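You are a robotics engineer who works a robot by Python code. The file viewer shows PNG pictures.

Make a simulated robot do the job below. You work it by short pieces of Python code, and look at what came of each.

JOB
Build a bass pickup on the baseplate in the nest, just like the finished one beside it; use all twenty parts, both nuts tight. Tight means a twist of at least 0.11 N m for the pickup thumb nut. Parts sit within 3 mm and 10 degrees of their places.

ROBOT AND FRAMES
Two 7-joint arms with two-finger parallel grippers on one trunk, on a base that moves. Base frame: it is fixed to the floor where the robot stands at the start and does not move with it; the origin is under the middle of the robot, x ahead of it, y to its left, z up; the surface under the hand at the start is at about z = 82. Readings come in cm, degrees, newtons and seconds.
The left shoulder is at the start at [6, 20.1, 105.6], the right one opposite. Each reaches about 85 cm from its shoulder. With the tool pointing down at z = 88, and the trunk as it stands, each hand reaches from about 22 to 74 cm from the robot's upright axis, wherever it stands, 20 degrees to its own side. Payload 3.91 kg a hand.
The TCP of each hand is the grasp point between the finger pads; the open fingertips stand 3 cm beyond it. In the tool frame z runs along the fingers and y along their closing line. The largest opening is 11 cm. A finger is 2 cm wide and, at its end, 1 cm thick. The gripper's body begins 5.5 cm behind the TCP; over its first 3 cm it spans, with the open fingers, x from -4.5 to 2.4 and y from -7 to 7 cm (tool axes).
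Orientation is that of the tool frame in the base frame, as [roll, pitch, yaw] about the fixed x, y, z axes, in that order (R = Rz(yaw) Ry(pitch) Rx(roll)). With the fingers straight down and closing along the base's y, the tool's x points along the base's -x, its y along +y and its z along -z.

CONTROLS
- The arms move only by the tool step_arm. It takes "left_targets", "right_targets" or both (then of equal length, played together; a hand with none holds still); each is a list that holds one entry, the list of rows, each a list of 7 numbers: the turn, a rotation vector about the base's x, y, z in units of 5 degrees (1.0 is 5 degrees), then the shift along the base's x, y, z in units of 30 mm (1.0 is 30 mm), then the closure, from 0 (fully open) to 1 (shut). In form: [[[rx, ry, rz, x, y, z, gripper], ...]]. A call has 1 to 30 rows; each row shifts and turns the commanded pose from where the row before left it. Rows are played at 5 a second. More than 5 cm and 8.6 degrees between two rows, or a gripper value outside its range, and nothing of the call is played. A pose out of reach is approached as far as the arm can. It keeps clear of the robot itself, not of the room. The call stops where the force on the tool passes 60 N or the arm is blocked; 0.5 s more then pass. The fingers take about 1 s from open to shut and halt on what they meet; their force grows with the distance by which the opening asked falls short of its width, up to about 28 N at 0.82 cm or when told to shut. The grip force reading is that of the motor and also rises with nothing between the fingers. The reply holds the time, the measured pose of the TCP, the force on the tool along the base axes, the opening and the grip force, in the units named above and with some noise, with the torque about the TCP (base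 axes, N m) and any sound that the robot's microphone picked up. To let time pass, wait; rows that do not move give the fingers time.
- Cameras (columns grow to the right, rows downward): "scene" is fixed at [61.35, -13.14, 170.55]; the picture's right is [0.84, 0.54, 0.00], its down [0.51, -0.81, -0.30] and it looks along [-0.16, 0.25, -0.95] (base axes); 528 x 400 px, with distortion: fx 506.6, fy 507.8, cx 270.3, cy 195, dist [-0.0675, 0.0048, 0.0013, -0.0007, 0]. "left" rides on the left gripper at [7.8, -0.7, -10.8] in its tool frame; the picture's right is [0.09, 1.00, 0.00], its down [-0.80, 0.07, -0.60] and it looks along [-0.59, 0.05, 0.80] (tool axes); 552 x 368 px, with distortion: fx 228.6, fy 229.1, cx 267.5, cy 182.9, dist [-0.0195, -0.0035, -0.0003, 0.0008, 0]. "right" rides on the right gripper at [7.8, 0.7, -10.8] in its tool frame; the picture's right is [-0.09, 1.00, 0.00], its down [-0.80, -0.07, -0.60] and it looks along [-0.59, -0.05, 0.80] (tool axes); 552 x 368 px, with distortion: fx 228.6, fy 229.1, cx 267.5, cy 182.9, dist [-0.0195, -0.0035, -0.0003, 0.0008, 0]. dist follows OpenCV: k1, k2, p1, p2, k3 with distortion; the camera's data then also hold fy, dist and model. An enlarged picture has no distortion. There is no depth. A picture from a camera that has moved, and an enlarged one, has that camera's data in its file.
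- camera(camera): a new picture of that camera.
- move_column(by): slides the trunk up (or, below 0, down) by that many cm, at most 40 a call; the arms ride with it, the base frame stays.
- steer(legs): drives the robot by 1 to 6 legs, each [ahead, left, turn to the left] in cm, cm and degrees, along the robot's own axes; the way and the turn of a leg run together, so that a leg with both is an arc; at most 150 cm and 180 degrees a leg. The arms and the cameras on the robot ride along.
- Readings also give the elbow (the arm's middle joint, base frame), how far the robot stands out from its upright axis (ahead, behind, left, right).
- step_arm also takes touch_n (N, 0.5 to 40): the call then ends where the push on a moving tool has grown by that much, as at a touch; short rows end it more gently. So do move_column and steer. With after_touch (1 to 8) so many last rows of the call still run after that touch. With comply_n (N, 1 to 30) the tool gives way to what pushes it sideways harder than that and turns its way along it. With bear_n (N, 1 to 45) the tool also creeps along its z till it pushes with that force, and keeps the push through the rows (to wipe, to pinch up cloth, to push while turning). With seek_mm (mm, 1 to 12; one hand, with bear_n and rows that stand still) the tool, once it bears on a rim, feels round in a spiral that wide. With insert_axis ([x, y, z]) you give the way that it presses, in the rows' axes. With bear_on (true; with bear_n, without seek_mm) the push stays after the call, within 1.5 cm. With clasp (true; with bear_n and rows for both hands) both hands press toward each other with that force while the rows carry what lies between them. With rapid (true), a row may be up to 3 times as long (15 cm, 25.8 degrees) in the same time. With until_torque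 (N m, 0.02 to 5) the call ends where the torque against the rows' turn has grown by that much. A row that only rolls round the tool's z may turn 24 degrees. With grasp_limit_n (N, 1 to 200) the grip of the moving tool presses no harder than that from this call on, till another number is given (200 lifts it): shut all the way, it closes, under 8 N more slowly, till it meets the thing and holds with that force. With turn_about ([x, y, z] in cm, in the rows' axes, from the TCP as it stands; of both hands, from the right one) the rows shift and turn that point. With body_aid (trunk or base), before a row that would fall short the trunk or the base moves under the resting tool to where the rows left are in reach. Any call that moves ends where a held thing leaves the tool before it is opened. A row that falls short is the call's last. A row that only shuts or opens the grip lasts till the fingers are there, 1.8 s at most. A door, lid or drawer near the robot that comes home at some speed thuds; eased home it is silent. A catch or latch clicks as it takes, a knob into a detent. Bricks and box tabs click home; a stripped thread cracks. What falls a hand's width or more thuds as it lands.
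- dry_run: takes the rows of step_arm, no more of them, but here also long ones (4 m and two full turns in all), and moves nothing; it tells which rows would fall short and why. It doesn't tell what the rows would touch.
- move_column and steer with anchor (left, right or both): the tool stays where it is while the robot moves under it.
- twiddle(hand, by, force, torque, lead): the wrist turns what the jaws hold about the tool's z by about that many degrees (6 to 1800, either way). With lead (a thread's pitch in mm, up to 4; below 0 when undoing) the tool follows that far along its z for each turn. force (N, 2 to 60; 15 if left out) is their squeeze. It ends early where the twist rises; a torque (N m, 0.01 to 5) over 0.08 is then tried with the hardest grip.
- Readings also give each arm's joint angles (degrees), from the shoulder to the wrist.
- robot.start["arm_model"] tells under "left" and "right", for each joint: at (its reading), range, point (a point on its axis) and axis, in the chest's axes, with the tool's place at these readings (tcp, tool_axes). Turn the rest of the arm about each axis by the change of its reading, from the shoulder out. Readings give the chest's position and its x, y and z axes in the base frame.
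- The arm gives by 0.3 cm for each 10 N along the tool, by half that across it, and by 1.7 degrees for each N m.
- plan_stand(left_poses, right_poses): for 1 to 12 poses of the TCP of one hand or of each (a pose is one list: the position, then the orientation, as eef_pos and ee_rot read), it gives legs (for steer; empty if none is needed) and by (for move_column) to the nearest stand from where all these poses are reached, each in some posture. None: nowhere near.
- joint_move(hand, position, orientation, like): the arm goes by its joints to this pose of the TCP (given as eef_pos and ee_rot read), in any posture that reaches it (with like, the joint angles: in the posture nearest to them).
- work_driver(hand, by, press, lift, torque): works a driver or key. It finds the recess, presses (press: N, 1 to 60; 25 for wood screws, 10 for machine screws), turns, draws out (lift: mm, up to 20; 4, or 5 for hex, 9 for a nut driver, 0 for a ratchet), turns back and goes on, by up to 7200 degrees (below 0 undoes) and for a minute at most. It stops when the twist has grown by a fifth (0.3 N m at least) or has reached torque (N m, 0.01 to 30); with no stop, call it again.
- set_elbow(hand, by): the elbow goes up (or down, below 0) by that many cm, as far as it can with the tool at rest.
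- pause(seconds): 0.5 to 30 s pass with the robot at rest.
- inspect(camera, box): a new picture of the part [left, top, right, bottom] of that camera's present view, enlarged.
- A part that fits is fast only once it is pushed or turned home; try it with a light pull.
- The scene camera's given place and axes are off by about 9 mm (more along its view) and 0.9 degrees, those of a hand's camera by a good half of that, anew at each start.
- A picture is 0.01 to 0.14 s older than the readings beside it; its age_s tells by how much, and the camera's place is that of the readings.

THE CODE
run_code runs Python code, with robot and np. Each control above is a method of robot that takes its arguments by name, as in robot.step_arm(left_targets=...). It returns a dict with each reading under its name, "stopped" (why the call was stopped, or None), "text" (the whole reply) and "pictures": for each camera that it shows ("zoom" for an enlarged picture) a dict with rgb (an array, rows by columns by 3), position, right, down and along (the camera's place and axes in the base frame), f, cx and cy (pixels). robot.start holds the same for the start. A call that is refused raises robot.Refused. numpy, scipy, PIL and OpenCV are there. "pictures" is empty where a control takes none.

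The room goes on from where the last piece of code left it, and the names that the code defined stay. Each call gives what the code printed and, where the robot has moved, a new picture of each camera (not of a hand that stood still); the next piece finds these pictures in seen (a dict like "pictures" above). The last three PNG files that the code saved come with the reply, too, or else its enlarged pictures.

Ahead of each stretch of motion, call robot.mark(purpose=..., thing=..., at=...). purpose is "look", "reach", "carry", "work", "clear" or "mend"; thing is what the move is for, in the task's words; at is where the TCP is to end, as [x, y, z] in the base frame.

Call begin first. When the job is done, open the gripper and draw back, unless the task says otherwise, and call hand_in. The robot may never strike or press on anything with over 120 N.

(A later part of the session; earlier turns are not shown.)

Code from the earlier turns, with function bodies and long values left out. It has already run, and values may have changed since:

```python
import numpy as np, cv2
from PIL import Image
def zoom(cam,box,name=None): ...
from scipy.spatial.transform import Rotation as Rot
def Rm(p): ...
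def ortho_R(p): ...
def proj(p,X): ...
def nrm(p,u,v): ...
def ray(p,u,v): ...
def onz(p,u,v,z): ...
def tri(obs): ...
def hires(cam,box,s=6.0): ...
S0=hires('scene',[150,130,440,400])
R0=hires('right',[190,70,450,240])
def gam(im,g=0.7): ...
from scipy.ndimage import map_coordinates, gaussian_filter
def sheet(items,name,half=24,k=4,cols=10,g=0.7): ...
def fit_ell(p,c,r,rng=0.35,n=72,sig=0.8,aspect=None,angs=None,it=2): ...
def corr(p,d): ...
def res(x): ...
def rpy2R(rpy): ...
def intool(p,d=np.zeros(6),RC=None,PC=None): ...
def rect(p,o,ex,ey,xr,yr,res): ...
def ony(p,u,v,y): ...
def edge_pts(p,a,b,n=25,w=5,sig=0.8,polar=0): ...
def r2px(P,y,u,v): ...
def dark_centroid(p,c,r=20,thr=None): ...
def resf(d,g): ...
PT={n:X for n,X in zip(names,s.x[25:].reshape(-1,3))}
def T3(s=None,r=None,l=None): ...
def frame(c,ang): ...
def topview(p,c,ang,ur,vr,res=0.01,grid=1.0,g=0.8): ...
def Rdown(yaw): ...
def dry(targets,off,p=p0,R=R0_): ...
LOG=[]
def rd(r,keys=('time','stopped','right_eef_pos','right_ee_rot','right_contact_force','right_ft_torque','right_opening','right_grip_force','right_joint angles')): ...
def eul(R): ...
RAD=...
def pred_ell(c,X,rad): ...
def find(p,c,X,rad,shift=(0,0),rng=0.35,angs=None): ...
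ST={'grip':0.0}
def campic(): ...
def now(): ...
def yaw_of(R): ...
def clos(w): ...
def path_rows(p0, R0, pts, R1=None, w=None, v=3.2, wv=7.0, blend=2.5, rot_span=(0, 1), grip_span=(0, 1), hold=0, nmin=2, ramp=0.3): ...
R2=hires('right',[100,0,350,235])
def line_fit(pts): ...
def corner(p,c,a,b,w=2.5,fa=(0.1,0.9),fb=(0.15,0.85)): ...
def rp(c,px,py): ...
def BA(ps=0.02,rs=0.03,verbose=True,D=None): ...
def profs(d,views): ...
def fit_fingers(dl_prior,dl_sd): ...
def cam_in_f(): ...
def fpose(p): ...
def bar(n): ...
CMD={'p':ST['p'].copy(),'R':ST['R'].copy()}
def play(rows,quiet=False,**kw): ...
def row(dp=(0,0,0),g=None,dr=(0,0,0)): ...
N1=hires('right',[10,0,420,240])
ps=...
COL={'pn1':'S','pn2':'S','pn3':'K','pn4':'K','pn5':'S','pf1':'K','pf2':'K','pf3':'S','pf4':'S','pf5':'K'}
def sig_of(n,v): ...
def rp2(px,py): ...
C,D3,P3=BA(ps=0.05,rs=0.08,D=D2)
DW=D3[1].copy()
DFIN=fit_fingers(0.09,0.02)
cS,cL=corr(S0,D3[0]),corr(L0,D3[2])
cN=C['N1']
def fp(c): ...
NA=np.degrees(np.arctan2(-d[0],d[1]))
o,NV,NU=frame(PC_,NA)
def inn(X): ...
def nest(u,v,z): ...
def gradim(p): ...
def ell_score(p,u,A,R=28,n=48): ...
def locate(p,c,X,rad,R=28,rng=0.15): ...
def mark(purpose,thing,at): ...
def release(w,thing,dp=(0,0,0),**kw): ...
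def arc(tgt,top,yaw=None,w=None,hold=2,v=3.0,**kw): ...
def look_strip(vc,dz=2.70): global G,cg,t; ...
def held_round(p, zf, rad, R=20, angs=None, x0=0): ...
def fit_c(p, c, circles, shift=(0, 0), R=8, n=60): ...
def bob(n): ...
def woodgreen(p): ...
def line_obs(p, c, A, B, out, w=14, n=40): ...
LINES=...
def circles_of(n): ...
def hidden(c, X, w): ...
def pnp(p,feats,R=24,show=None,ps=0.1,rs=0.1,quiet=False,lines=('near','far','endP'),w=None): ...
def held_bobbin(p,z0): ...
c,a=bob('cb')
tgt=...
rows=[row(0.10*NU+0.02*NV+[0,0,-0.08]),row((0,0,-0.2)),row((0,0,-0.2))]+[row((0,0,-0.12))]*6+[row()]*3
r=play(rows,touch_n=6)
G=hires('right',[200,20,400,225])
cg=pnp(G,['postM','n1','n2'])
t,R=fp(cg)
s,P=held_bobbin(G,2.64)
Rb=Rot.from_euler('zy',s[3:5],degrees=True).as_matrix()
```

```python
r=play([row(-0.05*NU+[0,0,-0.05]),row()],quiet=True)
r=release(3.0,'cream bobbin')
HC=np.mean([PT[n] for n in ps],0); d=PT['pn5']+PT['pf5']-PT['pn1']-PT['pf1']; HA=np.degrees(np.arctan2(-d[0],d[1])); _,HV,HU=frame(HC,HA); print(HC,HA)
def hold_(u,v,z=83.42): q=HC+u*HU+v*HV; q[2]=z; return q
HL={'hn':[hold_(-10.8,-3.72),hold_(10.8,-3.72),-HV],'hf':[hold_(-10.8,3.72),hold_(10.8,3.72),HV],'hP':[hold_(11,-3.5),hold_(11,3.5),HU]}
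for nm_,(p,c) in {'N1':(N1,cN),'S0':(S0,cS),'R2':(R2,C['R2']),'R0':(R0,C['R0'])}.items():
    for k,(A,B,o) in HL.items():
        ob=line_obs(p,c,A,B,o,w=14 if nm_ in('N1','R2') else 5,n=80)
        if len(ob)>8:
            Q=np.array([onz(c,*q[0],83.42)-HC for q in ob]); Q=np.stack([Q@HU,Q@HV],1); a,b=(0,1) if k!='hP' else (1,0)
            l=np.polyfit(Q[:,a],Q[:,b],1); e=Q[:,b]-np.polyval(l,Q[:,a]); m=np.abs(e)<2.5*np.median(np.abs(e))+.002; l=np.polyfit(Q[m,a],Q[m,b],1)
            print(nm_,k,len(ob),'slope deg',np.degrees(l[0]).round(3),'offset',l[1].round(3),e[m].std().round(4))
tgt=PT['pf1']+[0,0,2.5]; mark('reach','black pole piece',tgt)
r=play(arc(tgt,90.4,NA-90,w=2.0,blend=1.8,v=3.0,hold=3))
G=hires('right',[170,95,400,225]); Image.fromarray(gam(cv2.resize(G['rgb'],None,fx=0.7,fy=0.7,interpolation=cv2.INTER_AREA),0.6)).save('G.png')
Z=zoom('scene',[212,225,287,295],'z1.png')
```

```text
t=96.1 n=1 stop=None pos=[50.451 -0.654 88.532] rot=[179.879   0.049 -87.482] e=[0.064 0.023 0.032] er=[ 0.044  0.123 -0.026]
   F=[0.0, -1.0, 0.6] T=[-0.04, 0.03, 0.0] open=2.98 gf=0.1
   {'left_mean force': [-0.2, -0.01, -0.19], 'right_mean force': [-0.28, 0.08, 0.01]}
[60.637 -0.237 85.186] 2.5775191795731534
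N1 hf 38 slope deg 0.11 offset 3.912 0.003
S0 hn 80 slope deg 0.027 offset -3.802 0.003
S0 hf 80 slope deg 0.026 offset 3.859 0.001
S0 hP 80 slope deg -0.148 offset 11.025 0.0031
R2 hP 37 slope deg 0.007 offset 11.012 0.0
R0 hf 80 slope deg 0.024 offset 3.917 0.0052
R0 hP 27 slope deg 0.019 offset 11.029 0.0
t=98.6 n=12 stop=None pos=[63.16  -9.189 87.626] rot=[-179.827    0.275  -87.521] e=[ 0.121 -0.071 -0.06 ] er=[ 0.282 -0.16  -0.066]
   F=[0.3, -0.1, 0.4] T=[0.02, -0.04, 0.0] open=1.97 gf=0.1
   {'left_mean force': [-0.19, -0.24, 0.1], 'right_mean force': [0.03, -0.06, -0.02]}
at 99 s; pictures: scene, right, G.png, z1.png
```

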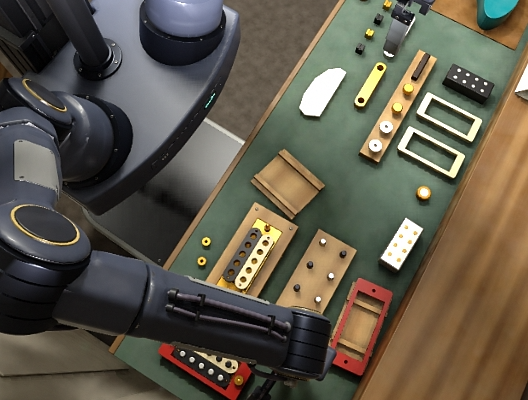

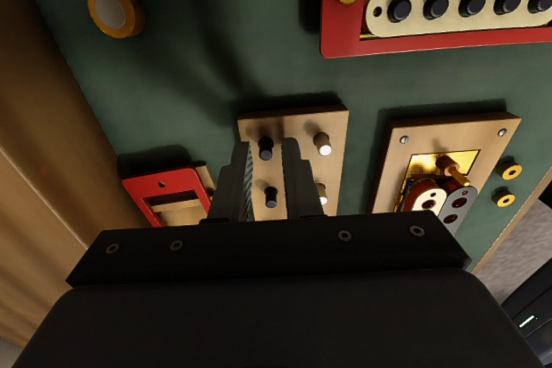

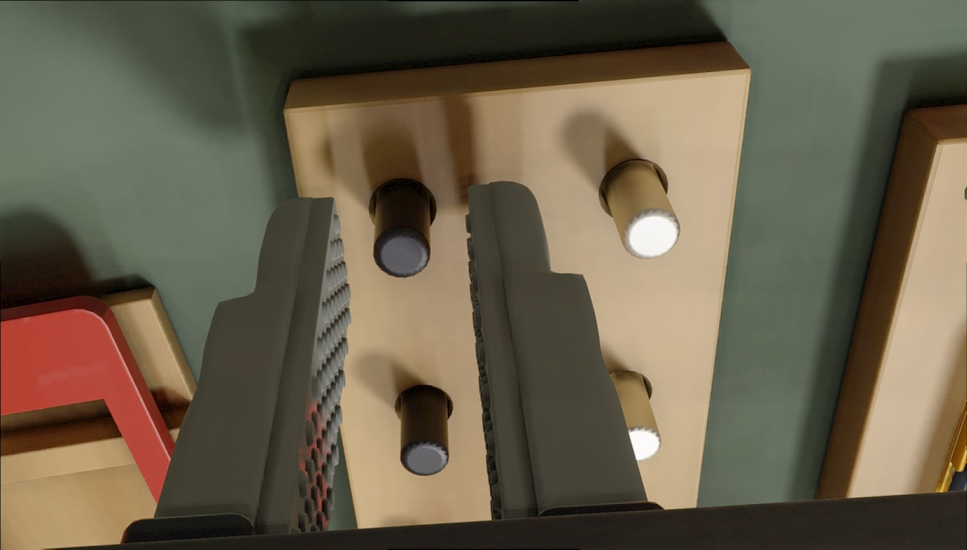

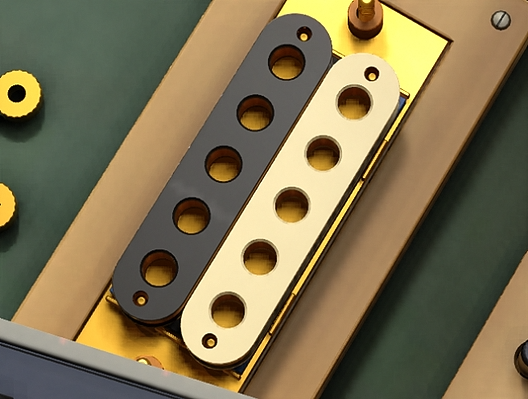

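```python
LINES['hn']=[hold_(-10.8,-3.81),hold_(10.8,-3.80),-HV]; LINES['hf']=[hold_(-10.8,3.86),hold_(10.8,3.87),HV]; LINES['hP']=[hold_(11.015,-3.5),hold_(11.015,3.5),HU]
LEFT=list(ps); POLE_L=2.35; ZB=85.43
for k in range(5):
    PT[f'kbh{k}']=nest(-0.02+1.8*(k-2),-1.21,ZB); PT[f'cbh{k}']=nest(-0.02+1.8*(k-2),1.18,ZB)
def held_pole(p,zf,R=22):
    q=intool(p,DFIN); X=np.array([0,0,zf]); F=(0,360); cs=[(X,.37,F),(X+[0,0,.11],.48,F)]
    dv=fit_c(p,q,cs,R=R); dv=fit_c(p,q,cs,shift=dv,R=3); u=proj(q,X)+dv
    return onz(q,*u,zf),(p,u,pred_ell(q,X,.37)[1],'held')
def look_pole(n,fresh=True):
    global G
    if fresh: G=hires('right',[170,95,400,225] if n[1]=='f' else [140,95,370,225])
    cg=pnp(G,LEFT,lines=('hn','hf','hP'),show='sh.png'); t,R=fp(cg); zin=t[2]-PT[n][2]; h,it=held_pole(G,zin)
    print('pole in fingers',h,'tcp-cmd',t-CMD['p'],eul(R)); return h,R
h,R=look_pole('pf1',fresh=False)
```

```text
pnp [ 0.18  0.12 -0.08 -0.01  0.01  0.  ] {'pn1': (1.8, 0.0), 'pf1': (0.9, 0.8), 'pf2': (0.8, -0.8)} {'hn': (16, 0.0, 0.3), 'hf': (2, -1.5, 0.1)}
pole in fingers [ 0.018 -0.058  2.576] tcp-cmd [-0.057 -0.009  0.076] [-179.833    0.282  -87.518]
at 99 s; pictures: sh.png
```

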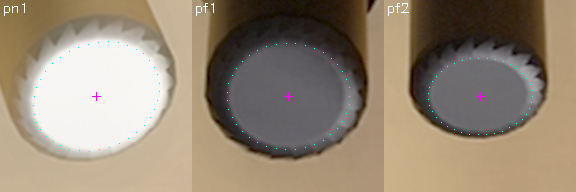

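```python
ZS=hires('scene',[212,228,300,294]); cz=corr(ZS,D3[0])
for b,v0 in (('kb',-1.21),('cb',1.18)):
    PT[b+'1']=nest(-4.62,v0,ZB); PT[b+'2']=nest(4.59,v0,ZB); Q=[]
    for n in [b+'1']+[f'{b}h{k}' for k in range(5)]+[b+'2']:
        dv=fit_c(ZS,cz,[(PT[n],RAD[n],(0,360))],R=4); Q.append(inn(onz(cz,*(proj(cz,PT[n])+dv),ZB)))
    Q=np.array(Q); print(b,Q[:,0].round(3),Q[:,1].round(3))
    us=np.array([-4.605,-3.6,-1.8,0,1.8,3.6,4.605]); du=np.median(Q[:,0]-us); l=np.polyfit(us,Q[:,1],1)
    for n,u in zip([b+'1']+[f'{b}h{k}' for k in range(5)]+[b+'2'],us): PT[n]=nest(u+du,np.polyval(l,u),ZB)
cc=proj(cz,PT['sB'])+fit_c(ZS,cz,[(PT['sB'],.3,(0,360))],R=4); print('check sB',onz(cz,*cc,PT['sB'][2])-PT['sB'])
FILLED=[]
def grip_pole(n,h,R):
    global ZIN
    dp=R@np.array([h[0],h[1],h[2]-2.45]); 
    r=play([row(dp),row()]+[row(g=1)]*2,grasp_limit_n=14)
    assert 0.8<r['right_opening']<1.05
    Gg=hires('right',[170,95,400,225] if n[1]=='f' else [140,95,370,225])
    cg=pnp(Gg,LEFT,lines=('hn','hf','hP'),quiet=True); t,R=fp(cg); zin=t[2]-PT[n][2]
    ZIN=0.6*zin+0.4*2.45; LEFT.remove(n); print('zin',zin,held_pole(Gg,ZIN)[0])
def carry_pole(hole,what):
    tgt=PT[hole]+[0,0,0.6+POLE_L+ZIN]; mark('carry',what,PT[hole]+[0,0,3.08])
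    r=play(arc(tgt,91.7,None,blend=1.8,v=2.8,hold=3))
    return look_hole(hole)
def look_hole(hole):
    global G
    G=hires('right',[180,30,410,215])
    fs=['n1','n2','sA','sB','sC','sD','kb1','cb1','kb2','cb2']+[f'{b}h{k}' for b in ('kb','cb') for k in range(5)]
    c0=corr(G,DW); t,R=fp(c0); ok=[]
    for f_ in fs:
        if f_ in FILLED: continue
        x=R.T@(PT[f_]-t)
        if abs(x[1])<0.9 and -3.2<x[0]<1.0: continue   # behind the held pole
        if f_[:3] in('kbh','cbh') and any(hidden(c0,PT[f_]+0.45*d,1.0) for d in (NU,NV,-NV)): continue
        ok.append(f_)
    cg=pnp(G,ok); t,R=fp(cg); h,it=held_pole(G,ZIN); foot=t+R@(h+[0,0,POLE_L]); d=inn(foot)-inn(PT[hole])
    print('held',h,'foot-hole',d,'tcp-cmd',t-CMD['p'],eul(R))
    im=gam(G['rgb'],0.6).copy(); th=np.linspace(0,2*np.pi,36); O=np.stack([np.cos(th),np.sin(th),0*th],1)
    for X,rad,col in ((PT[hole],.56,(0,255,0)),(foot+[0,0,.11],.48,(255,0,255)),(t+R@h,.37,(0,255,255))):
        for e in proj(cg,X+rad*O): cv2.circle(im,(int(round(e[0])),int(round(e[1]))),1,col,-1)
    u=proj(cg,PT[hole]).astype(int); Image.fromarray(im[max(u[1]-230,0):u[1]+260,u[0]-260:u[0]+260]).save('G.png')
    return d,t
grip_pole('pf1',h,R)
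d,t=carry_pole('cbh0','black pole piece')
```

```text
kb [-4.569 -3.57  -1.776  0.019  1.819  3.613  4.642] [-1.233 -1.208 -1.204 -1.201 -1.201 -1.197 -1.208]
cb [-4.612 -3.57  -1.779  0.015  1.806  3.606  4.609] [1.167 1.141 1.139 1.142 1.14  1.139 1.169]
check sB [-0.    -0.027  0.   ]
t=100.2 n=4 stop=None pos=[63.09  -9.079 87.53 ] rot=[179.937   0.175 -87.403] e=[-0.007  0.055 -0.03 ] er=[0.172 0.071 0.053]
   F=[-0.1, -0.4, 0.6] T=[0.02, 0.01, -0.01] open=0.84 gf=14.5
   {'left_mean force': [-0.16, 0.35, 0.19], 'right_mean force': [-0.04, -0.14, -0.11]}
zin 2.4445046527156506 [-0.036  0.008  2.447]
t=102.7 n=12 stop=None pos=[50.588 -4.4   90.802] rot=[-179.997    0.115  -87.44 ] e=[ 0.103 -0.121 -0.024] er=[0.115 0.002 0.016]
   F=[0.3, 0.1, 0.4] T=[0.01, 0.01, -0.01] open=0.84 gf=14.6
   {'left_mean force': [0.33, 0.19, 0.04], 'right_mean force': [-0.06, 0.56, -0.37]}
pnp [ 0.15 -0.    0.08  0.05  0.    0.01] {'n1': (-0.3, -0.4), 'n2': (-0.0, -0.2), 'sC': (0.8, -2.4), 'sD': (-1.2, -3.5), 'kb1': (-0.0, 1.3), 'kbh0': (-0.0, 0.6)} {'near': (32, -0.0, 0.2), 'far': (10, 0.4, 0.3)}
held [-0.062  0.034  2.447] foot-hole [-0.007 -0.079  0.505] tcp-cmd [-0.042 -0.076 -0.095] [179.995   0.069 -87.446]
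at 103 s; pictures: scene, right, G.png
```

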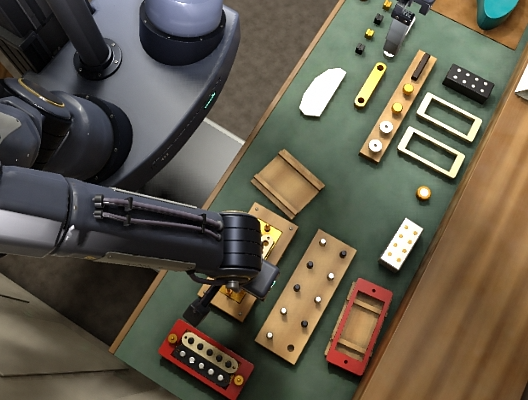

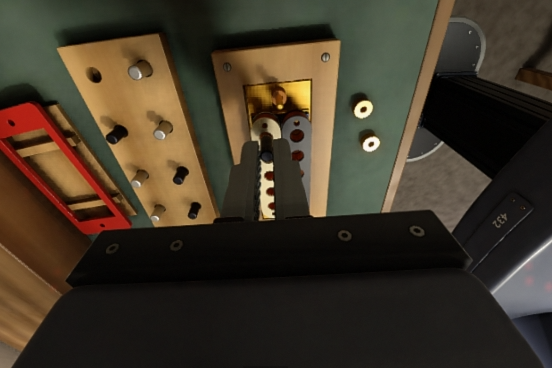

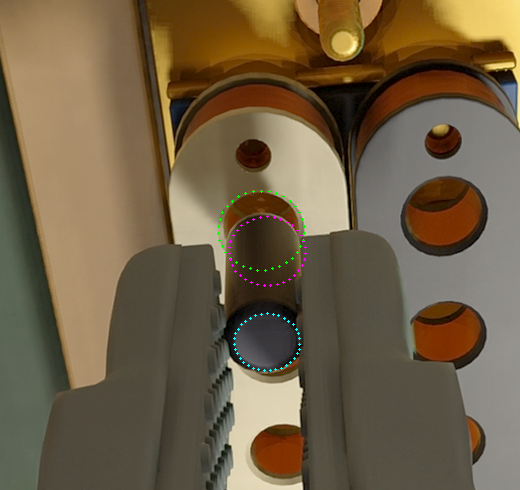

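```python
for k in range(5): PT[f'cbh{k}']=PT[f'cbh{k}']+0.018*NV
def held_pole(p,zf,R=22,centred=False):
    q=intool(p,DFIN); X=np.array([0,0,zf]); F=(0,360); cs=[(X,.35,F),(X+[0,0,.11],.45,F)]
    if centred:
        cs=[(X,.35,F),(X+[0,0,.11],.45,(110,250)),(X+[0,0,POLE_L-.11],.45,(-70,70))]
        xs=np.arange(-0.3,0.301,0.005); gx,gy=gradim(p); S=[]
        for x in xs:
            s=0
            for Xc,rad,an in cs:
                th=np.radians(np.linspace(an[0],an[1],50)); W=Xc+[x,0,0]+rad*np.stack([np.cos(th),np.sin(th),0*th],1)
                E=proj(q,W); T=proj(q,W+0.001*np.stack([-np.sin(th),np.cos(th),0*th],1))-E; N=np.stack([T[:,1],-T[:,0]],1); N/=np.linalg.norm(N,axis=1)[:,None]
                mx,my=E[:,:1].astype(np.float32),E[:,1:].astype(np.float32)
                s+=np.sqrt(np.linalg.norm(cv2.remap(gx,mx,my,1)[:,0]*N[:,:1]+cv2.remap(gy,mx,my,1)[:,0]*N[:,1:],axis=-1)).sum()
            S.append(s)
        x=xs[np.argmax(gaussian_filter(np.array(S),2))]; return np.array([x,0,zf]),None
    dv=fit_c(p,q,cs,R=R); dv=fit_c(p,q,cs,shift=dv,R=3); u=proj(q,X)+dv
    return onz(q,*u,zf),None
print(held_pole(G,ZIN,centred=True)[0])
_circ2=circles_of
def circles_of(n):
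    if n[:2] in('pn','pf'): return [(PT[n],.35,(0,360)),(PT[n]-[0,0,.11],.45,(0,360))]
    return _circ2(n)
def insert(d,t):
    gap=d[2]; tot=t[2]-3-(ZB+0.09)
    rows=[row(-d[0]*NU-d[1]*NV+[0,0,-0.15])]; done=0.15
    while done<tot-1e-6:
        s=0.18 if done<gap+0.25 else 0.45 if tot-done>0.7 else 0.25
        s=min(s,tot-done); rows.append(row((0,0,-s))); done+=s
    return play(rows+[row()]*2,touch_n=6)
r=insert(np.array([-0.03,-0.055,0.505]),t)
G=hires('right',[215,100,330,200]); Image.fromarray(gam(G['rgb'],0.6)).save('G.png')
```

```text
[-0.05   0.     2.447]
t=105.5 n=11 stop=None pos=[50.627 -4.212 88.375] rot=[-179.933    0.052  -87.561] e=[ 0.088  0.035 -0.24 ] er=[ 0.054 -0.065 -0.105]
   F=[0.7, -2.1, -0.2] T=[-0.06, -0.02, 0.0] open=0.84 gf=15.1
   {'left_mean force': [-0.06, -0.36, -0.15], 'right_mean force': [0.99, -1.09, 0.03]}
at 106 s; pictures: scene, right, G.png
```

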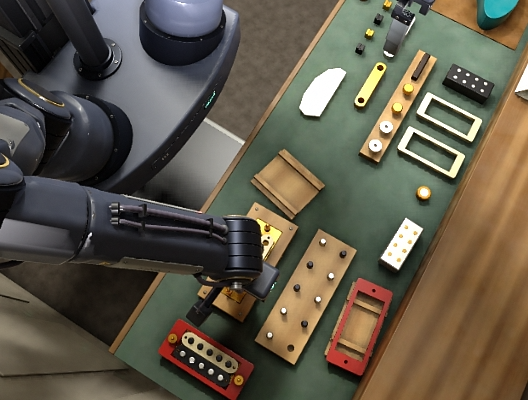

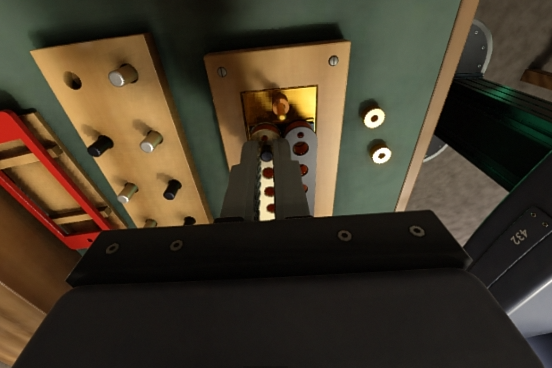

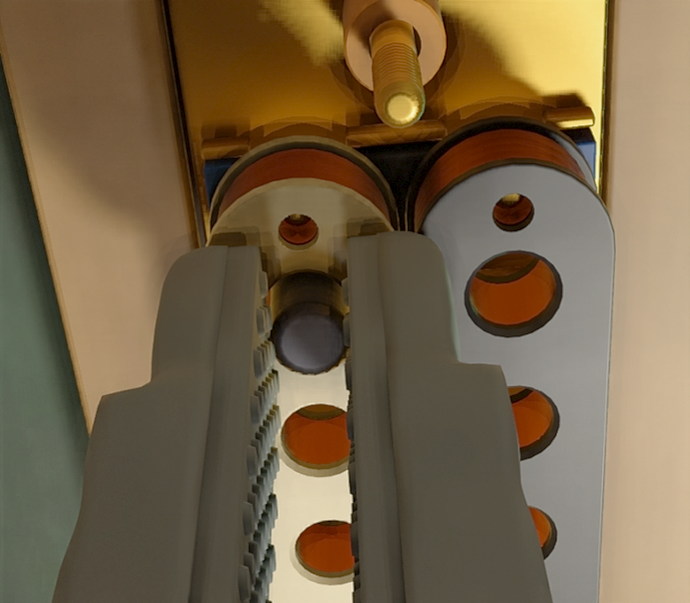

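```python
NAME={'K':'black pole piece','S':'silver pole piece'}
def look_hole(hole):
    global G
    G=hires('right',[180,30,410,215])
    fs=['n1','n2','sA','sB','sC','sD','kb1','cb1','kb2','cb2']+[f'{b}h{k}' for b in ('kb','cb') for k in range(5)]
    c0=corr(G,DW); t,R=fp(c0); ok=[]
    for f_ in fs:
        if f_ in FILLED: continue
        x=R.T@(PT[f_]-t)
        if abs(x[1])<0.9 and -3.2<x[0]<0.7: continue   # behind the held pole
        if f_[:3] in('kbh','cbh') and any(hidden(c0,PT[f_]+0.4*d,1.0) for d in (NU,NV,-NV)): continue
        if f_ in('kb2','cb2') and f_[:2]+'h4' in FILLED: continue
        ok.append(f_)
    cg=pnp(G,ok); t,R=fp(cg); h,it=held_pole(G,ZIN,centred=True); foot=t+R@(h+[0,0,POLE_L]); d=inn(foot)-inn(PT[hole])
    print('held',h,'foot-hole',d,'tcp-cmd',t-CMD['p'],eul(R))
    im=gam(G['rgb'],0.6).copy(); th=np.linspace(0,2*np.pi,28); O=np.stack([np.cos(th),np.sin(th),0*th],1)
    cs=[(PT[hole],.56,(0,255,0)),(foot+[0,0,.11],.45,(255,0,255)),(t+R@h,.35,(0,255,255))]+[(PT[f_]+[0,0,0.4],.35,(255,255,0)) for f_ in FILLED]
    for X,rad,col in cs:
        for e in proj(cg,X+rad*O): cv2.circle(im,(int(round(e[0])),int(round(e[1]))),1,col,-1)
    u=proj(cg,PT[hole]).astype(int); Image.fromarray(im[max(u[1]-330,0):u[1]+220,u[0]-270:u[0]+270]).save('G.png')
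    return d,t
def next_pole(prev,n,hole):
    release(1.36,'pole piece',quiet=True); FILLED.append(prev)
    tgt=PT[n]+[0,0,2.45]; mark('reach',NAME[COL[n]],tgt)
    play(arc(tgt,90.0,None,w=2.0,blend=1.3,v=3.0,hold=2),quiet=True)
    h,R=look_pole(n); assert np.abs(h[:2]).max()<0.35 and abs(h[2]-2.45)<0.35
    grip_pole(n,h,R)
    return carry_pole(hole,NAME[COL[n]])
def grip_pole(n,h,R):
    global ZIN
    dp=R@np.array([h[0],h[1],h[2]-2.45]); big=np.abs(dp).max()>0.07
    r=play(([row(dp)] if big else [])+[row(g=1)]*2,grasp_limit_n=14,quiet=True); print('grip',r['right_opening'],r['right_grip_force'],r.get('right_mean force'))
    assert 0.75<r['right_opening']<1.0
    Gg=hires('right',[170,95,400,225] if n[1]=='f' else [140,95,370,225])
    cg=pnp(Gg,LEFT,lines=('hn','hf','hP'),quiet=True); t,R=fp(cg); zin=t[2]-PT[n][2]
    ZIN=0.6*zin+0.4*(2.45 if big else h[2]); LEFT.remove(n); print('zin',zin,ZIN)
def look_pole(n,fresh=True):
    global G
    if fresh: G=hires('right',[170,95,400,225] if n[1]=='f' else [140,95,370,225])
    cg=pnp(G,LEFT,lines=('hn','hf','hP')); t,R=fp(cg); zin=t[2]-PT[n][2]; h,it=held_pole(G,zin)
    print('pole in fingers',h,'tcp-cmd',t-CMD['p'],eul(R)); return h,R
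d,t=next_pole('cbh0','pf2','cbh1')
```

```text
pnp [ 0.18  0.06 -0.07 -0.02  0.02 -0.  ] {'pn2': (-0.5, 0.5), 'pf2': (3.9, -3.3), 'pf3': (0.6, 2.0)} {'hn': (16, -0.0, 0.1), 'hf': (2, -1.0, 0.1)}
pole in fingers [-0.017 -0.169  2.279] tcp-cmd [-0.157 -0.02  -0.171] [179.879   0.128 -87.487]
grip 0.81 20.5 [-0.27, -0.08, 0.25]
zin 2.5470406785939446 2.5082244071563666
t=112.1 n=11 stop=None pos=[50.22  -2.294 90.762] rot=[-179.958    0.037  -87.396] e=[-0.203  0.186 -0.126] er=[ 0.039 -0.04   0.06 ]
   F=[0.8, -0.4, -0.3] T=[0.0, -0.01, 0.01] open=0.81 gf=20.9
   {'left_mean force': [-0.07, 0.43, -0.16], 'right_mean force': [-0.04, -0.02, -0.31]}
pnp [-0.01 -0.07 -0.05  0.06 -0.02  0.02] {'n1': (-0.1, -0.3), 'n2': (0.2, -0.3), 'kb1': (-0.3, 0.4), 'cb1': (0.5, -2.3), 'kbh0': (-0.0, 0.2), 'kbh1': (-0.3, 0.9)} {'near': (32, -0.0, 0.2), 'far': (10, 0.0, 0.2)}
held [0.025 0.    2.508] foot-hole [ 0.068 -0.183  0.467] tcp-cmd [-0.191  0.086 -0.133] [-179.96    -0.018  -87.427]
at 112 s; pictures: scene, right, G.png
```

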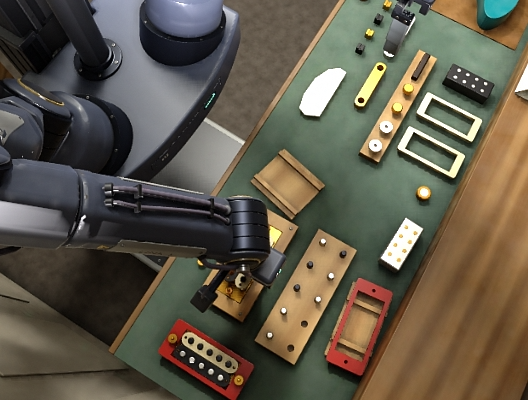

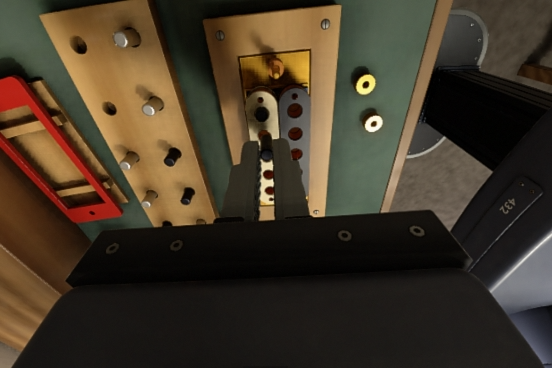

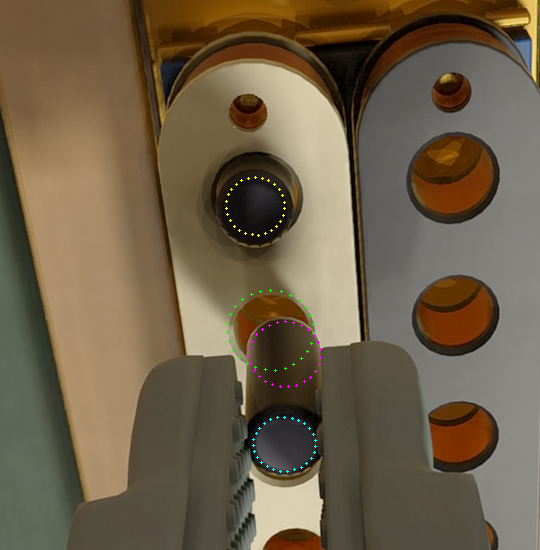

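```python
for n in ['cb1','cb2']+[f'cbh{k}' for k in range(5)]: PT[n]=PT[n]+0.025*NU
r=insert(np.array([0.025,-0.18,0.467]),t)
f=r.get('right_mean force')
assert r['stopped'] is None and abs(f[2])<2.5
d,t=next_pole('cbh1','pn3','cbh2')
```

```text
t=114.5 n=11 stop=None pos=[50.598 -2.408 88.574] rot=[179.979   0.127 -87.399] e=[-0.007  0.09  -0.08 ] er=[0.126 0.027 0.057]
   F=[-0.5, 0.0, 0.5] T=[0.03, 0.02, -0.01] open=0.81 gf=20.5
   {'left_mean force': [0.35, 0.06, -0.19], 'right_mean force': [-0.48, 0.26, -0.36]}
pnp [ 0.08 -0.1  -0.12  0.02 -0.01  0.  ] {'pn3': (-1.0, 0.1), 'pn4': (1.0, -2.2), 'pf3': (4.0, -0.2)} {'hn': (5, 0.5, 0.2), 'hf': (17, -0.3, 0.2)}
pole in fingers [-0.029 -0.149  2.476] tcp-cmd [-0.154 -0.036  0.026] [179.936   0.047 -87.505]
grip 0.85 12.4 [0.14, 0.55, -0.08]
zin 2.5067745014065252 2.4840647008439154
t=120.2 n=9 stop=None pos=[50.236 -0.383 90.783] rot=[179.882   0.055 -87.515] e=[-0.107  0.274 -0.081] er=[ 0.05   0.121 -0.059]
   F=[-0.1, 0.1, 0.2] T=[0.0, 0.02, 0.01] open=0.85 gf=12.0
   {'left_mean force': [0.1, 0.01, 0.2], 'right_mean force': [0.18, 0.03, -0.1]}
pnp [ 0.35  0.05 -0.08  0.04 -0.56 -0.34] {'n1': (1.4, -0.1), 'n2': (0.4, -1.1), 'sA': (-0.8, 1.1), 'kb1': (1.2, -0.3), 'cb1': (3.9, 0.9), 'kbh0': (1.2, -0.6), 'kbh1': (0.4, 0.9), 'kbh2': (-0.3, 1.4)} {'near': (32, -0.5, 0.6), 'far': (11, -0.2, 0.1), 'endP': (6, -0.4, 0.2)}
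held [-0.04   0.     2.484] foot-hole [ 0.318 -0.265  0.612] tcp-cmd [-0.322  0.268  0.012] [-179.473   -0.047  -87.586]
at 120 s; pictures: scene, right, G.png
```

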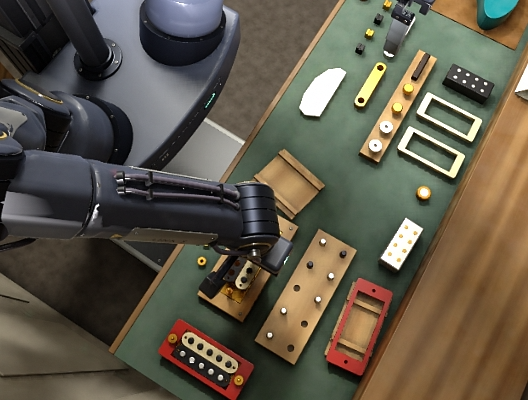

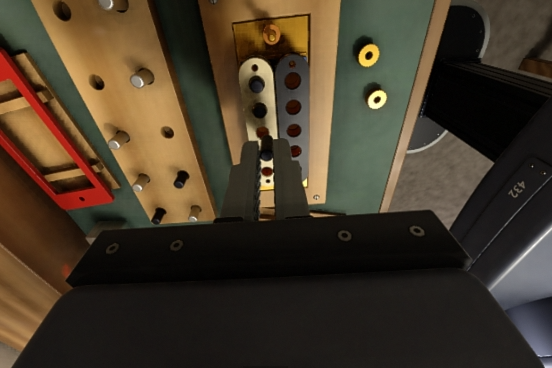

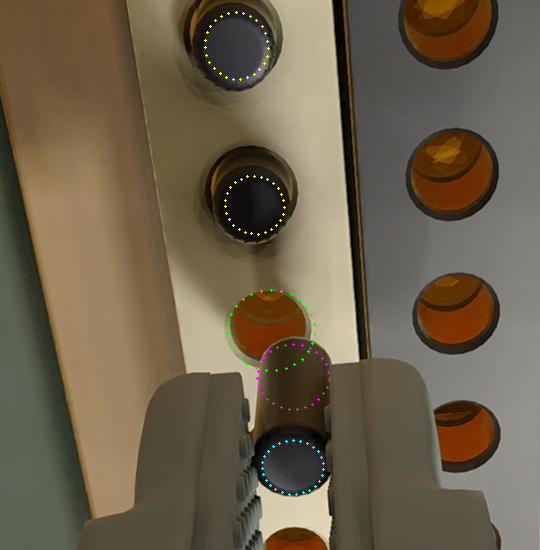

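```python
r=robot.pause(seconds=0.6); LOG.append(r); print(r['time'],r['right_eef_pos'],r['right_ee_rot'],r['right_joint angles'],r['chest position'],r['chest axes'])
d,t=look_hole('cbh2')
for q in LOG[-12:]: print(q['time'],q['right_joint angles'],q['right_elbow'],q['chest position'])
```

```text
120.8 [50.16, -0.33, 90.7] [180.0, 0.0, -87.3] [-1.5, 32.3, 12.7, 112.4, -37.3, 47.1, -51.4] [8.76, 14.07, 105.56] [[1.0, 0.0025, -0.0018], [-0.0025, 1.0, -0.0001], [0.0018, 0.0001, 1.0]]
pnp [ 0.35  0.05 -0.08  0.04 -0.56 -0.34] {'n1': (1.6, -0.1), 'n2': (0.4, -1.1), 'sA': (-0.8, 1.3), 'kb1': (1.2, -0.4), 'cb1': (3.9, 0.9), 'kbh0': (1.2, -0.6), 'kbh1': (0.4, 0.9), 'kbh2': (-0.3, 1.4)} {'near': (32, -0.7, 0.6), 'far': (11, -0.3, 0.0), 'endP': (6, -0.4, 0.2)}
held [-0.04   0.     2.484] foot-hole [ 0.321 -0.253  0.615] tcp-cmd [-0.309  0.271  0.015] [-179.48    -0.041  -87.573]
102.7 [3.9, 30.2, 11.7, 112.8, -37.0, 46.1, -58.1] [31.64, -17.17, 132.79] [8.77, 13.96, 105.64]
105.5 [3.5, 33.3, 10.0, 113.4, -39.4, 42.4, -56.0] [33.14, -16.82, 131.95] [8.78, 13.95, 105.64]
106.3 [3.4, 33.2, 10.0, 113.5, -39.4, 42.5, -56.0] [32.73, -16.75, 131.78] [8.76, 13.96, 105.64]
108.2 [4.8, 48.2, 11.4, 85.1, -36.0, 54.2, -66.4] [39.76, -15.76, 126.17] [8.8, 13.96, 105.64]
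109.9 [4.7, 48.2, 11.4, 84.6, -35.9, 54.6, -66.6] [39.68, -15.74, 126.29] [8.8, 13.96, 105.64]
112.1 [1.5, 31.1, 12.7, 112.9, -37.7, 46.6, -54.3] [32.17, -16.5, 132.47] [8.76, 14.06, 105.56]
114.5 [1.6, 34.3, 11.2, 112.8, -39.7, 43.6, -53.0] [33.42, -16.22, 131.49] [8.76, 14.07, 105.56]
115.3 [1.5, 34.2, 11.2, 112.8, -39.7, 43.7, -53.0] [33.76, -16.11, 131.96] [8.76, 14.07, 105.56]
117.0 [0.2, 45.3, 11.9, 94.6, -37.8, 50.5, -57.0] [38.49, -14.33, 127.95] [8.78, 14.07, 105.56]
118.3 [0.2, 45.5, 12.0, 94.1, -37.7, 50.9, -57.2] [39.1, -14.34, 127.74] [8.78, 14.07, 105.56]
120.2 [-1.5, 32.3, 12.7, 112.4, -37.3, 47.0, -51.4] [32.8, -15.27, 132.67] [8.76, 14.07, 105.56]
120.8 [-1.5, 32.3, 12.7, 112.4, -37.3, 47.1, -51.4] [32.8, -15.27, 132.67] [8.76, 14.07, 105.56]
at 121 s; pictures: scene, G.png
```

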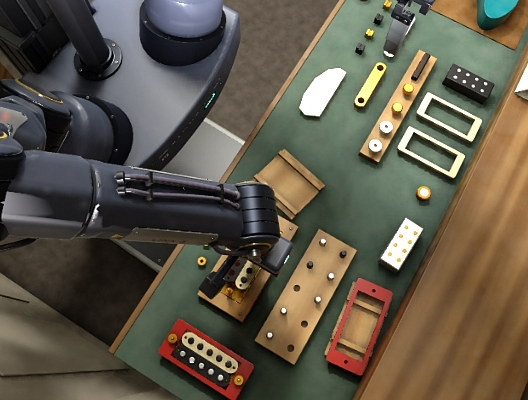

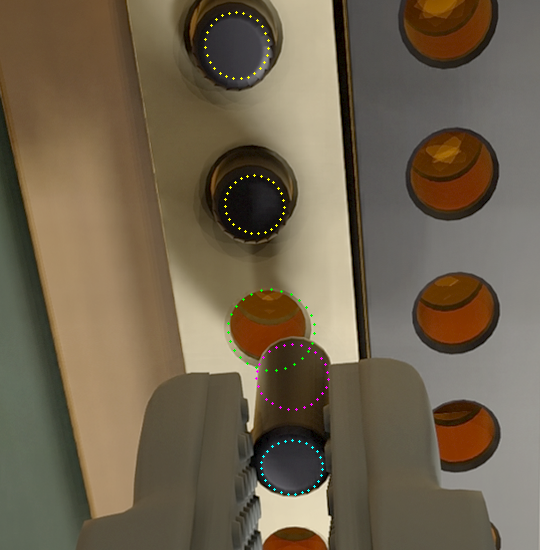

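```python
CMD['p']=CMD['p']+[-0.18,0.12,-0.04]
r=play([row(-0.16*NU+0.19*NV+[0,0,-0.1]),row(-0.115*NU+0.13*NV+[0,0,-0.12]),row(),row()])
d,t=look_hole('cbh2')
```

```text
t=121.7 n=4 stop=None pos=[50.659 -0.657 90.646] rot=[179.828   0.086 -87.542] e=[0.165 0.14  0.042] er=[ 0.078  0.175 -0.086]
   F=[0.3, -0.1, -1.1] T=[-0.04, 0.0, 0.02] open=0.85 gf=12.2
   {'left_mean force': [0.05, -0.28, 0.58], 'right_mean force': [-0.1, -0.24, -0.35]}
pnp [ 0.37 -0.09 -0.08  0.04 -0.61 -0.45] {'n1': (1.4, 0.0), 'n2': (0.4, -0.8), 'sA': (-1.0, 0.8), 'kb1': (0.7, -0.8), 'cb1': (3.9, 1.2), 'kbh0': (1.4, -0.5), 'kbh1': (0.7, 0.5), 'kbh2': (-0.3, 1.2)} {'near': (33, -0.7, 0.5), 'far': (13, -0.0, 0.1)}
held [-0.025  0.     2.484] foot-hole [-0.099  0.126  0.392] tcp-cmd [-0.069  0.022  0.052] [-179.421   -0.021  -87.55 ]
at 122 s; pictures: scene, right, G.png
```

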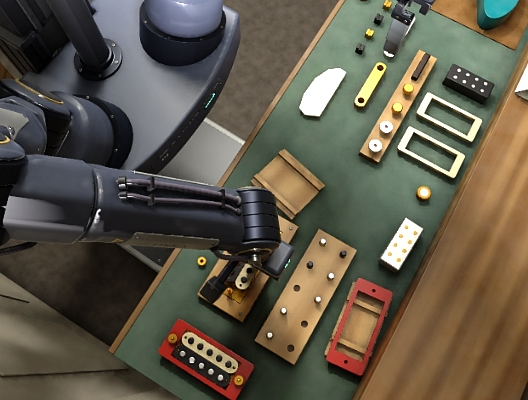

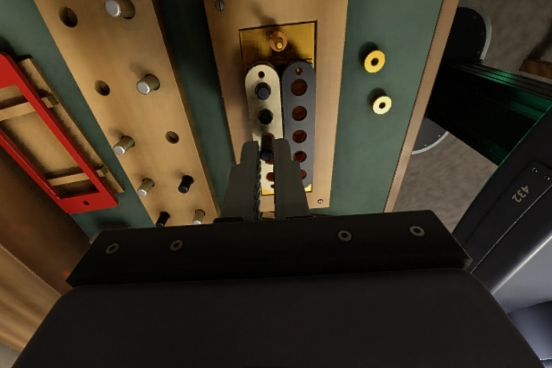

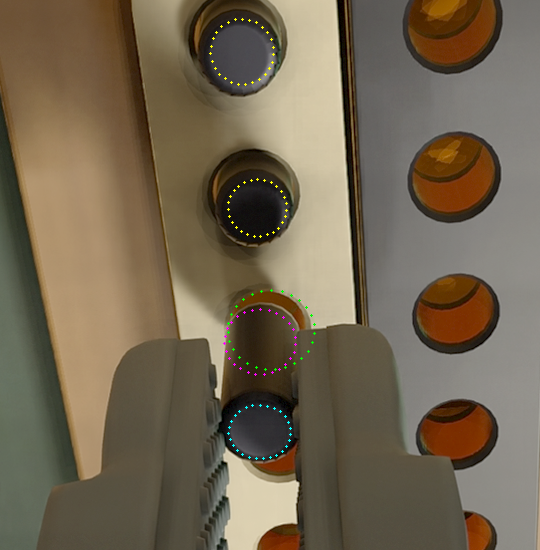

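```python
POLE_L=2.39
def look_hole(hole):
    global G
    G=hires('right',[180,20,410,215])
    cg=pnp(G,['n1','n2','sA','sB','sC','sD'],rs=0.07); t,R=fp(cg); b=hole[:2]; offs=[]
    for f_ in [b+'1']+[f'{b}h{k}' for k in range(5)]:
        x=R.T@(PT[f_]-t)
        if f_ in FILLED or x[0]<0.7: continue
        dv=fit_c(G,cg,[(PT[f_],RAD[f_],(0,360))],R=9); offs.append((f_,(inn(onz(cg,*(proj(cg,PT[f_])+dv),ZB))-inn(PT[f_]))[:2]))
    dv=fit_c(G,cg,[(PT[hole],.56,(200,345))],R=9); offs.append(('target',(inn(onz(cg,*(proj(cg,PT[hole])+dv),ZB))-inn(PT[hole]))[:2]))
    print('offs',offs)
    h,it=held_pole(G,ZIN,centred=True); foot=t+R@(h+[0,0,POLE_L]); d=inn(foot)-inn(PT[hole])
    print('held',h,'foot-hole',d,'tcp-cmd',t-CMD['p'],eul(R))
    im=gam(G['rgb'],0.6).copy(); th=np.linspace(0,2*np.pi,28); O=np.stack([np.cos(th),np.sin(th),0*th],1)
    cs=[(PT[hole],.56,(0,255,0)),(foot+[0,0,.11],.45,(255,0,255)),(t+R@h,.35,(0,255,255))]+[(PT[f_]+[0,0,0.4],.35,(255,255,0)) for f_ in FILLED]
    for X,rad,col in cs:
        for e in proj(cg,X+rad*O): cv2.circle(im,(int(round(e[0])),int(round(e[1]))),1,col,-1)
    u=proj(cg,PT[hole]).astype(int); Image.fromarray(im[max(u[1]-330,0):u[1]+220,u[0]-270:u[0]+270]).save('G.png')
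    return d,t
def ok_insert(r):
    f=r.get('right_mean force'); assert r['stopped'] is None and abs(f[2])<2.5
r=insert(np.array([-0.10,0.065,0.39]),t); ok_insert(r)
d,t=next_pole('cbh2','pn4','cbh3')
```

```text
t=124.8 n=11 stop=None pos=[50.575 -0.657 88.453] rot=[179.74    0.143 -87.416] e=[ 0.15   0.044 -0.015] er=[0.132 0.267 0.04 ]
   F=[-3.0, 2.8, 0.8] T=[0.06, 0.08, 0.02] open=0.84 gf=12.8
   {'left_mean force': [0.02, 0.07, 0.0], 'right_mean force': [-1.23, 1.38, -0.01]}
pnp [ 0.05 -0.01 -0.13  0.5  -0.04  0.  ] {'pn4': (0.5, 1.2), 'pn5': (2.5, 1.7), 'pf4': (3.8, 0.8)} {'hn': (5, 0.3, 0.1), 'hf': (16, -0.5, 0.5), 'hP': (15, -0.5, 0.1)}
pole in fingers [-0.077  0.094  2.456] tcp-cmd [ 0.108 -0.071  0.006] [179.854  -0.439 -87.477]
grip 0.8 20.0 [0.22, -0.24, -0.16]
zin 2.461875317488179 2.4571251904929072
t=131.0 n=9 stop=None pos=[50.462  1.22  90.782] rot=[179.94    0.117 -87.479] e=[ 0.199  0.078 -0.095] er=[ 0.114  0.066 -0.023]
   F=[0.3, -0.1, 0.3] T=[-0.01, 0.0, 0.02] open=0.85 gf=13.6
   {'left_mean force': [-0.1, 0.32, 0.15], 'right_mean force': [0.1, 0.09, -0.28]}
pnp [ 0.11 -0.13 -0.15  0.02  0.03 -0.03] {'n1': (0.2, -0.1), 'n2': (-0.3, 0.2), 'sA': (0.0, 1.2)} {'near': (30, 0.2, 0.3), 'far': (12, -0.3, 0.2), 'endP': (9, -0.5, 0.1)}
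offs [('cb1', array([-0.086,  0.082])), ('target', array([-0.138,  0.105]))]
held [0.02  0.    2.457] foot-hole [-0.129  0.066  0.546] tcp-cmd [ 0.077 -0.114 -0.054] [179.933   0.101 -87.433]
at 131 s; pictures: scene, right, G.png
```

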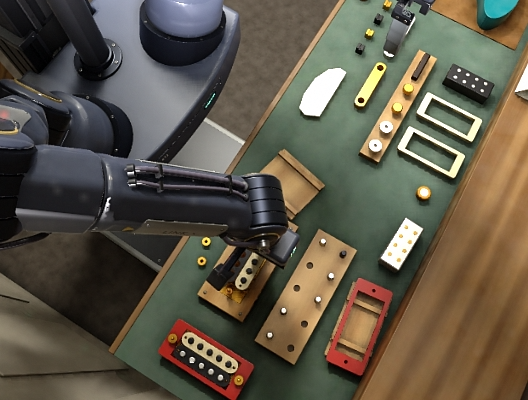

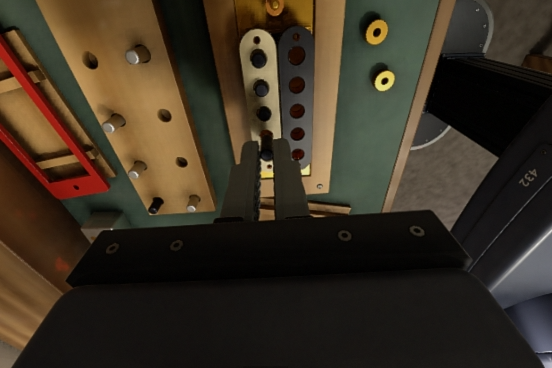

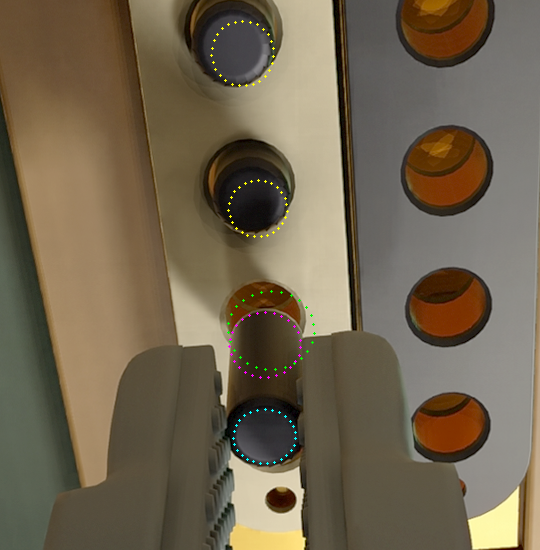

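```python
def shift_bobbin(b,du,dv):
    for n in [b+'1',b+'2']+[f'{b}h{k}' for k in range(5)]: PT[n]=PT[n]+du*NU+dv*NV
shift_bobbin('cb',-0.085,0.075)
r=insert(np.array([-0.04,-0.02,0.546]),t); ok_insert(r)
d,t=next_pole('cbh3','pf5','cbh4')
```

```text
t=133.6 n=12 stop=None pos=[50.497  1.025 88.564] rot=[179.821   0.146 -87.392] e=[ 0.216 -0.157 -0.009] er=[0.138 0.185 0.064]
   F=[-2.8, 0.0, 0.2] T=[0.02, 0.09, -0.01] open=0.85 gf=13.7
   {'left_mean force': [-0.15, -0.05, -0.04], 'right_mean force': [-1.84, -0.06, 0.18]}
pnp [ 0.03 -0.19 -0.18  0.06  0.01 -0.02] {'pn5': (1.2, 3.5), 'pf5': (2.0, 1.5)} {'hn': (9, -0.0, 0.1), 'hf': (2, -1.6, 0.1), 'hP': (24, -0.3, 0.1)}
pole in fingers [-0.226  0.187  2.473] tcp-cmd [ 0.219 -0.229  0.023] [-179.876    0.019  -87.35 ]
grip 0.82 20.3 [-0.12, 0.07, 0.01]
zin 2.510712259778245 2.486427355866947
t=140.9 n=12 stop=None pos=[50.485  2.742 90.895] rot=[179.814   0.077 -87.383] e=[ 0.224 -0.116 -0.012] er=[0.068 0.19  0.073]
   F=[-0.7, 0.5, -0.1] T=[-0.02, 0.02, 0.03] open=0.82 gf=19.8
   {'left_mean force': [0.14, -0.2, -0.31], 'right_mean force': [0.05, -0.28, -0.04]}
pnp [-0.02 -0.05 -0.02  0.02 -0.01 -0.  ] {'n1': (-0.1, 0.3), 'sA': (-0.2, 0.7)} {'near': (27, 0.3, 0.2), 'far': (14, -0.3, 0.2), 'endP': (11, -0.5, 0.1)}
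offs [('cb1', array([-0.074,  0.077])), ('target', array([-0.002,  0.026]))]
held [-0.075  0.     2.486] foot-hole [-0.108  0.218  0.568] tcp-cmd [ 0.242 -0.177 -0.032] [179.822   0.053 -87.387]
at 141 s; pictures: scene, right, G.png
```

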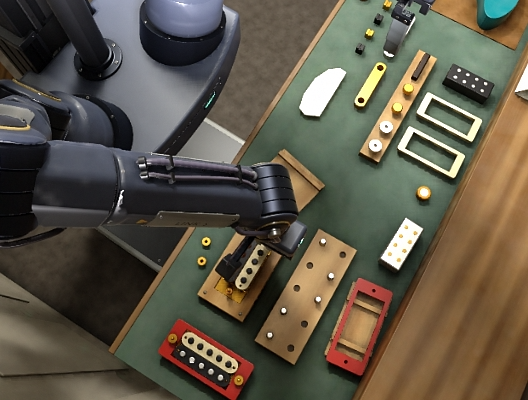

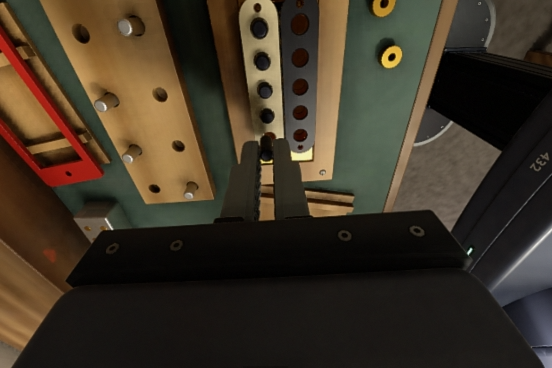

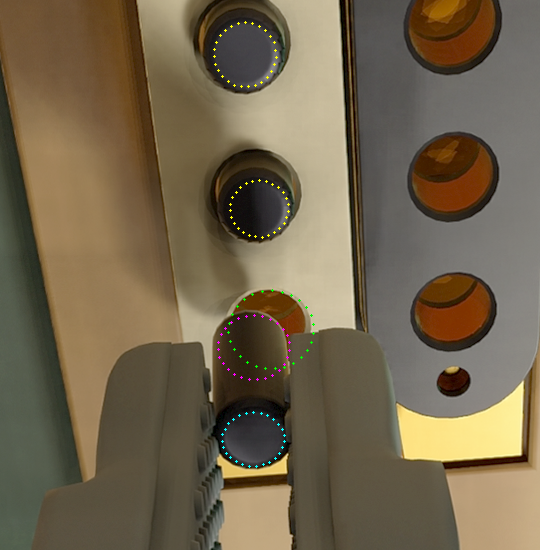

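```python
CMD['p']=CMD['p']+[0.2,-0.15,0.0]
r=insert(np.array([-0.13,0.18,0.568]),t); ok_insert(r)
d,t=next_pole('cbh4','pn5','kbh4')
```

```text
t=143.5 n=12 stop=None pos=[50.3    2.835 88.563] rot=[179.964  -0.023 -87.278] e=[0.024 0.005 0.011] er=[-0.024  0.035  0.178]
   F=[0.5, 0.8, -0.1] T=[-0.01, -0.01, -0.02] open=0.82 gf=20.3
   {'left_mean force': [-0.23, 0.16, -0.36], 'right_mean force': [0.16, 0.07, -0.52]}
pnp [ 0.11 -0.1  -0.25  0.04  0.01 -0.  ] {'pn5': (-0.1, 2.5)} {'hn': (4, 0.5, 0.2), 'hf': (11, -0.2, 0.2), 'hP': (19, -0.3, 0.3)}
pole in fingers [-0.023  0.001  2.561] tcp-cmd [ 0.002 -0.058  0.111] [179.952   0.062 -87.372]
grip 0.79 20.5 [0.7, 0.04, -0.42]
zin 2.452915934260062 2.4517495605560375
t=149.8 n=11 stop=None pos=[47.948  2.951 90.959] rot=[-179.949    0.01   -87.441] e=[0.128 0.124 0.087] er=[ 0.012 -0.051  0.015]
   F=[-0.3, 0.1, 0.1] T=[-0.02, -0.03, 0.0] open=0.78 gf=19.9
   {'left_mean force': [0.26, 0.1, -0.11], 'right_mean force': [0.05, -0.16, -0.23]}
pnp [ 0.16 -0.02 -0.02  0.01  0.    0.02] {'n1': (0.0, 0.1), 'sB': (-0.8, 1.7)} {'near': (27, 0.0, 0.2), 'far': (23, 0.0, 0.2), 'endP': (5, -0.6, 0.3)}
offs [('kb1', array([-0.073,  0.076])), ('kbh0', array([-0.045,  0.054])), ('kbh1', array([-0.065,  0.046])), ('kbh2', array([-0.075,  0.049])), ('kbh3', array([-0.084,  0.041])), ('target', array([-0.072,  0.013]))]
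held [0.035 0.    2.452] foot-hole [ 0.069 -0.024  0.686] tcp-cmd [-0.032  0.102  0.086] [-179.961    0.002  -87.453]
at 150 s; pictures: scene, right, G.png
```

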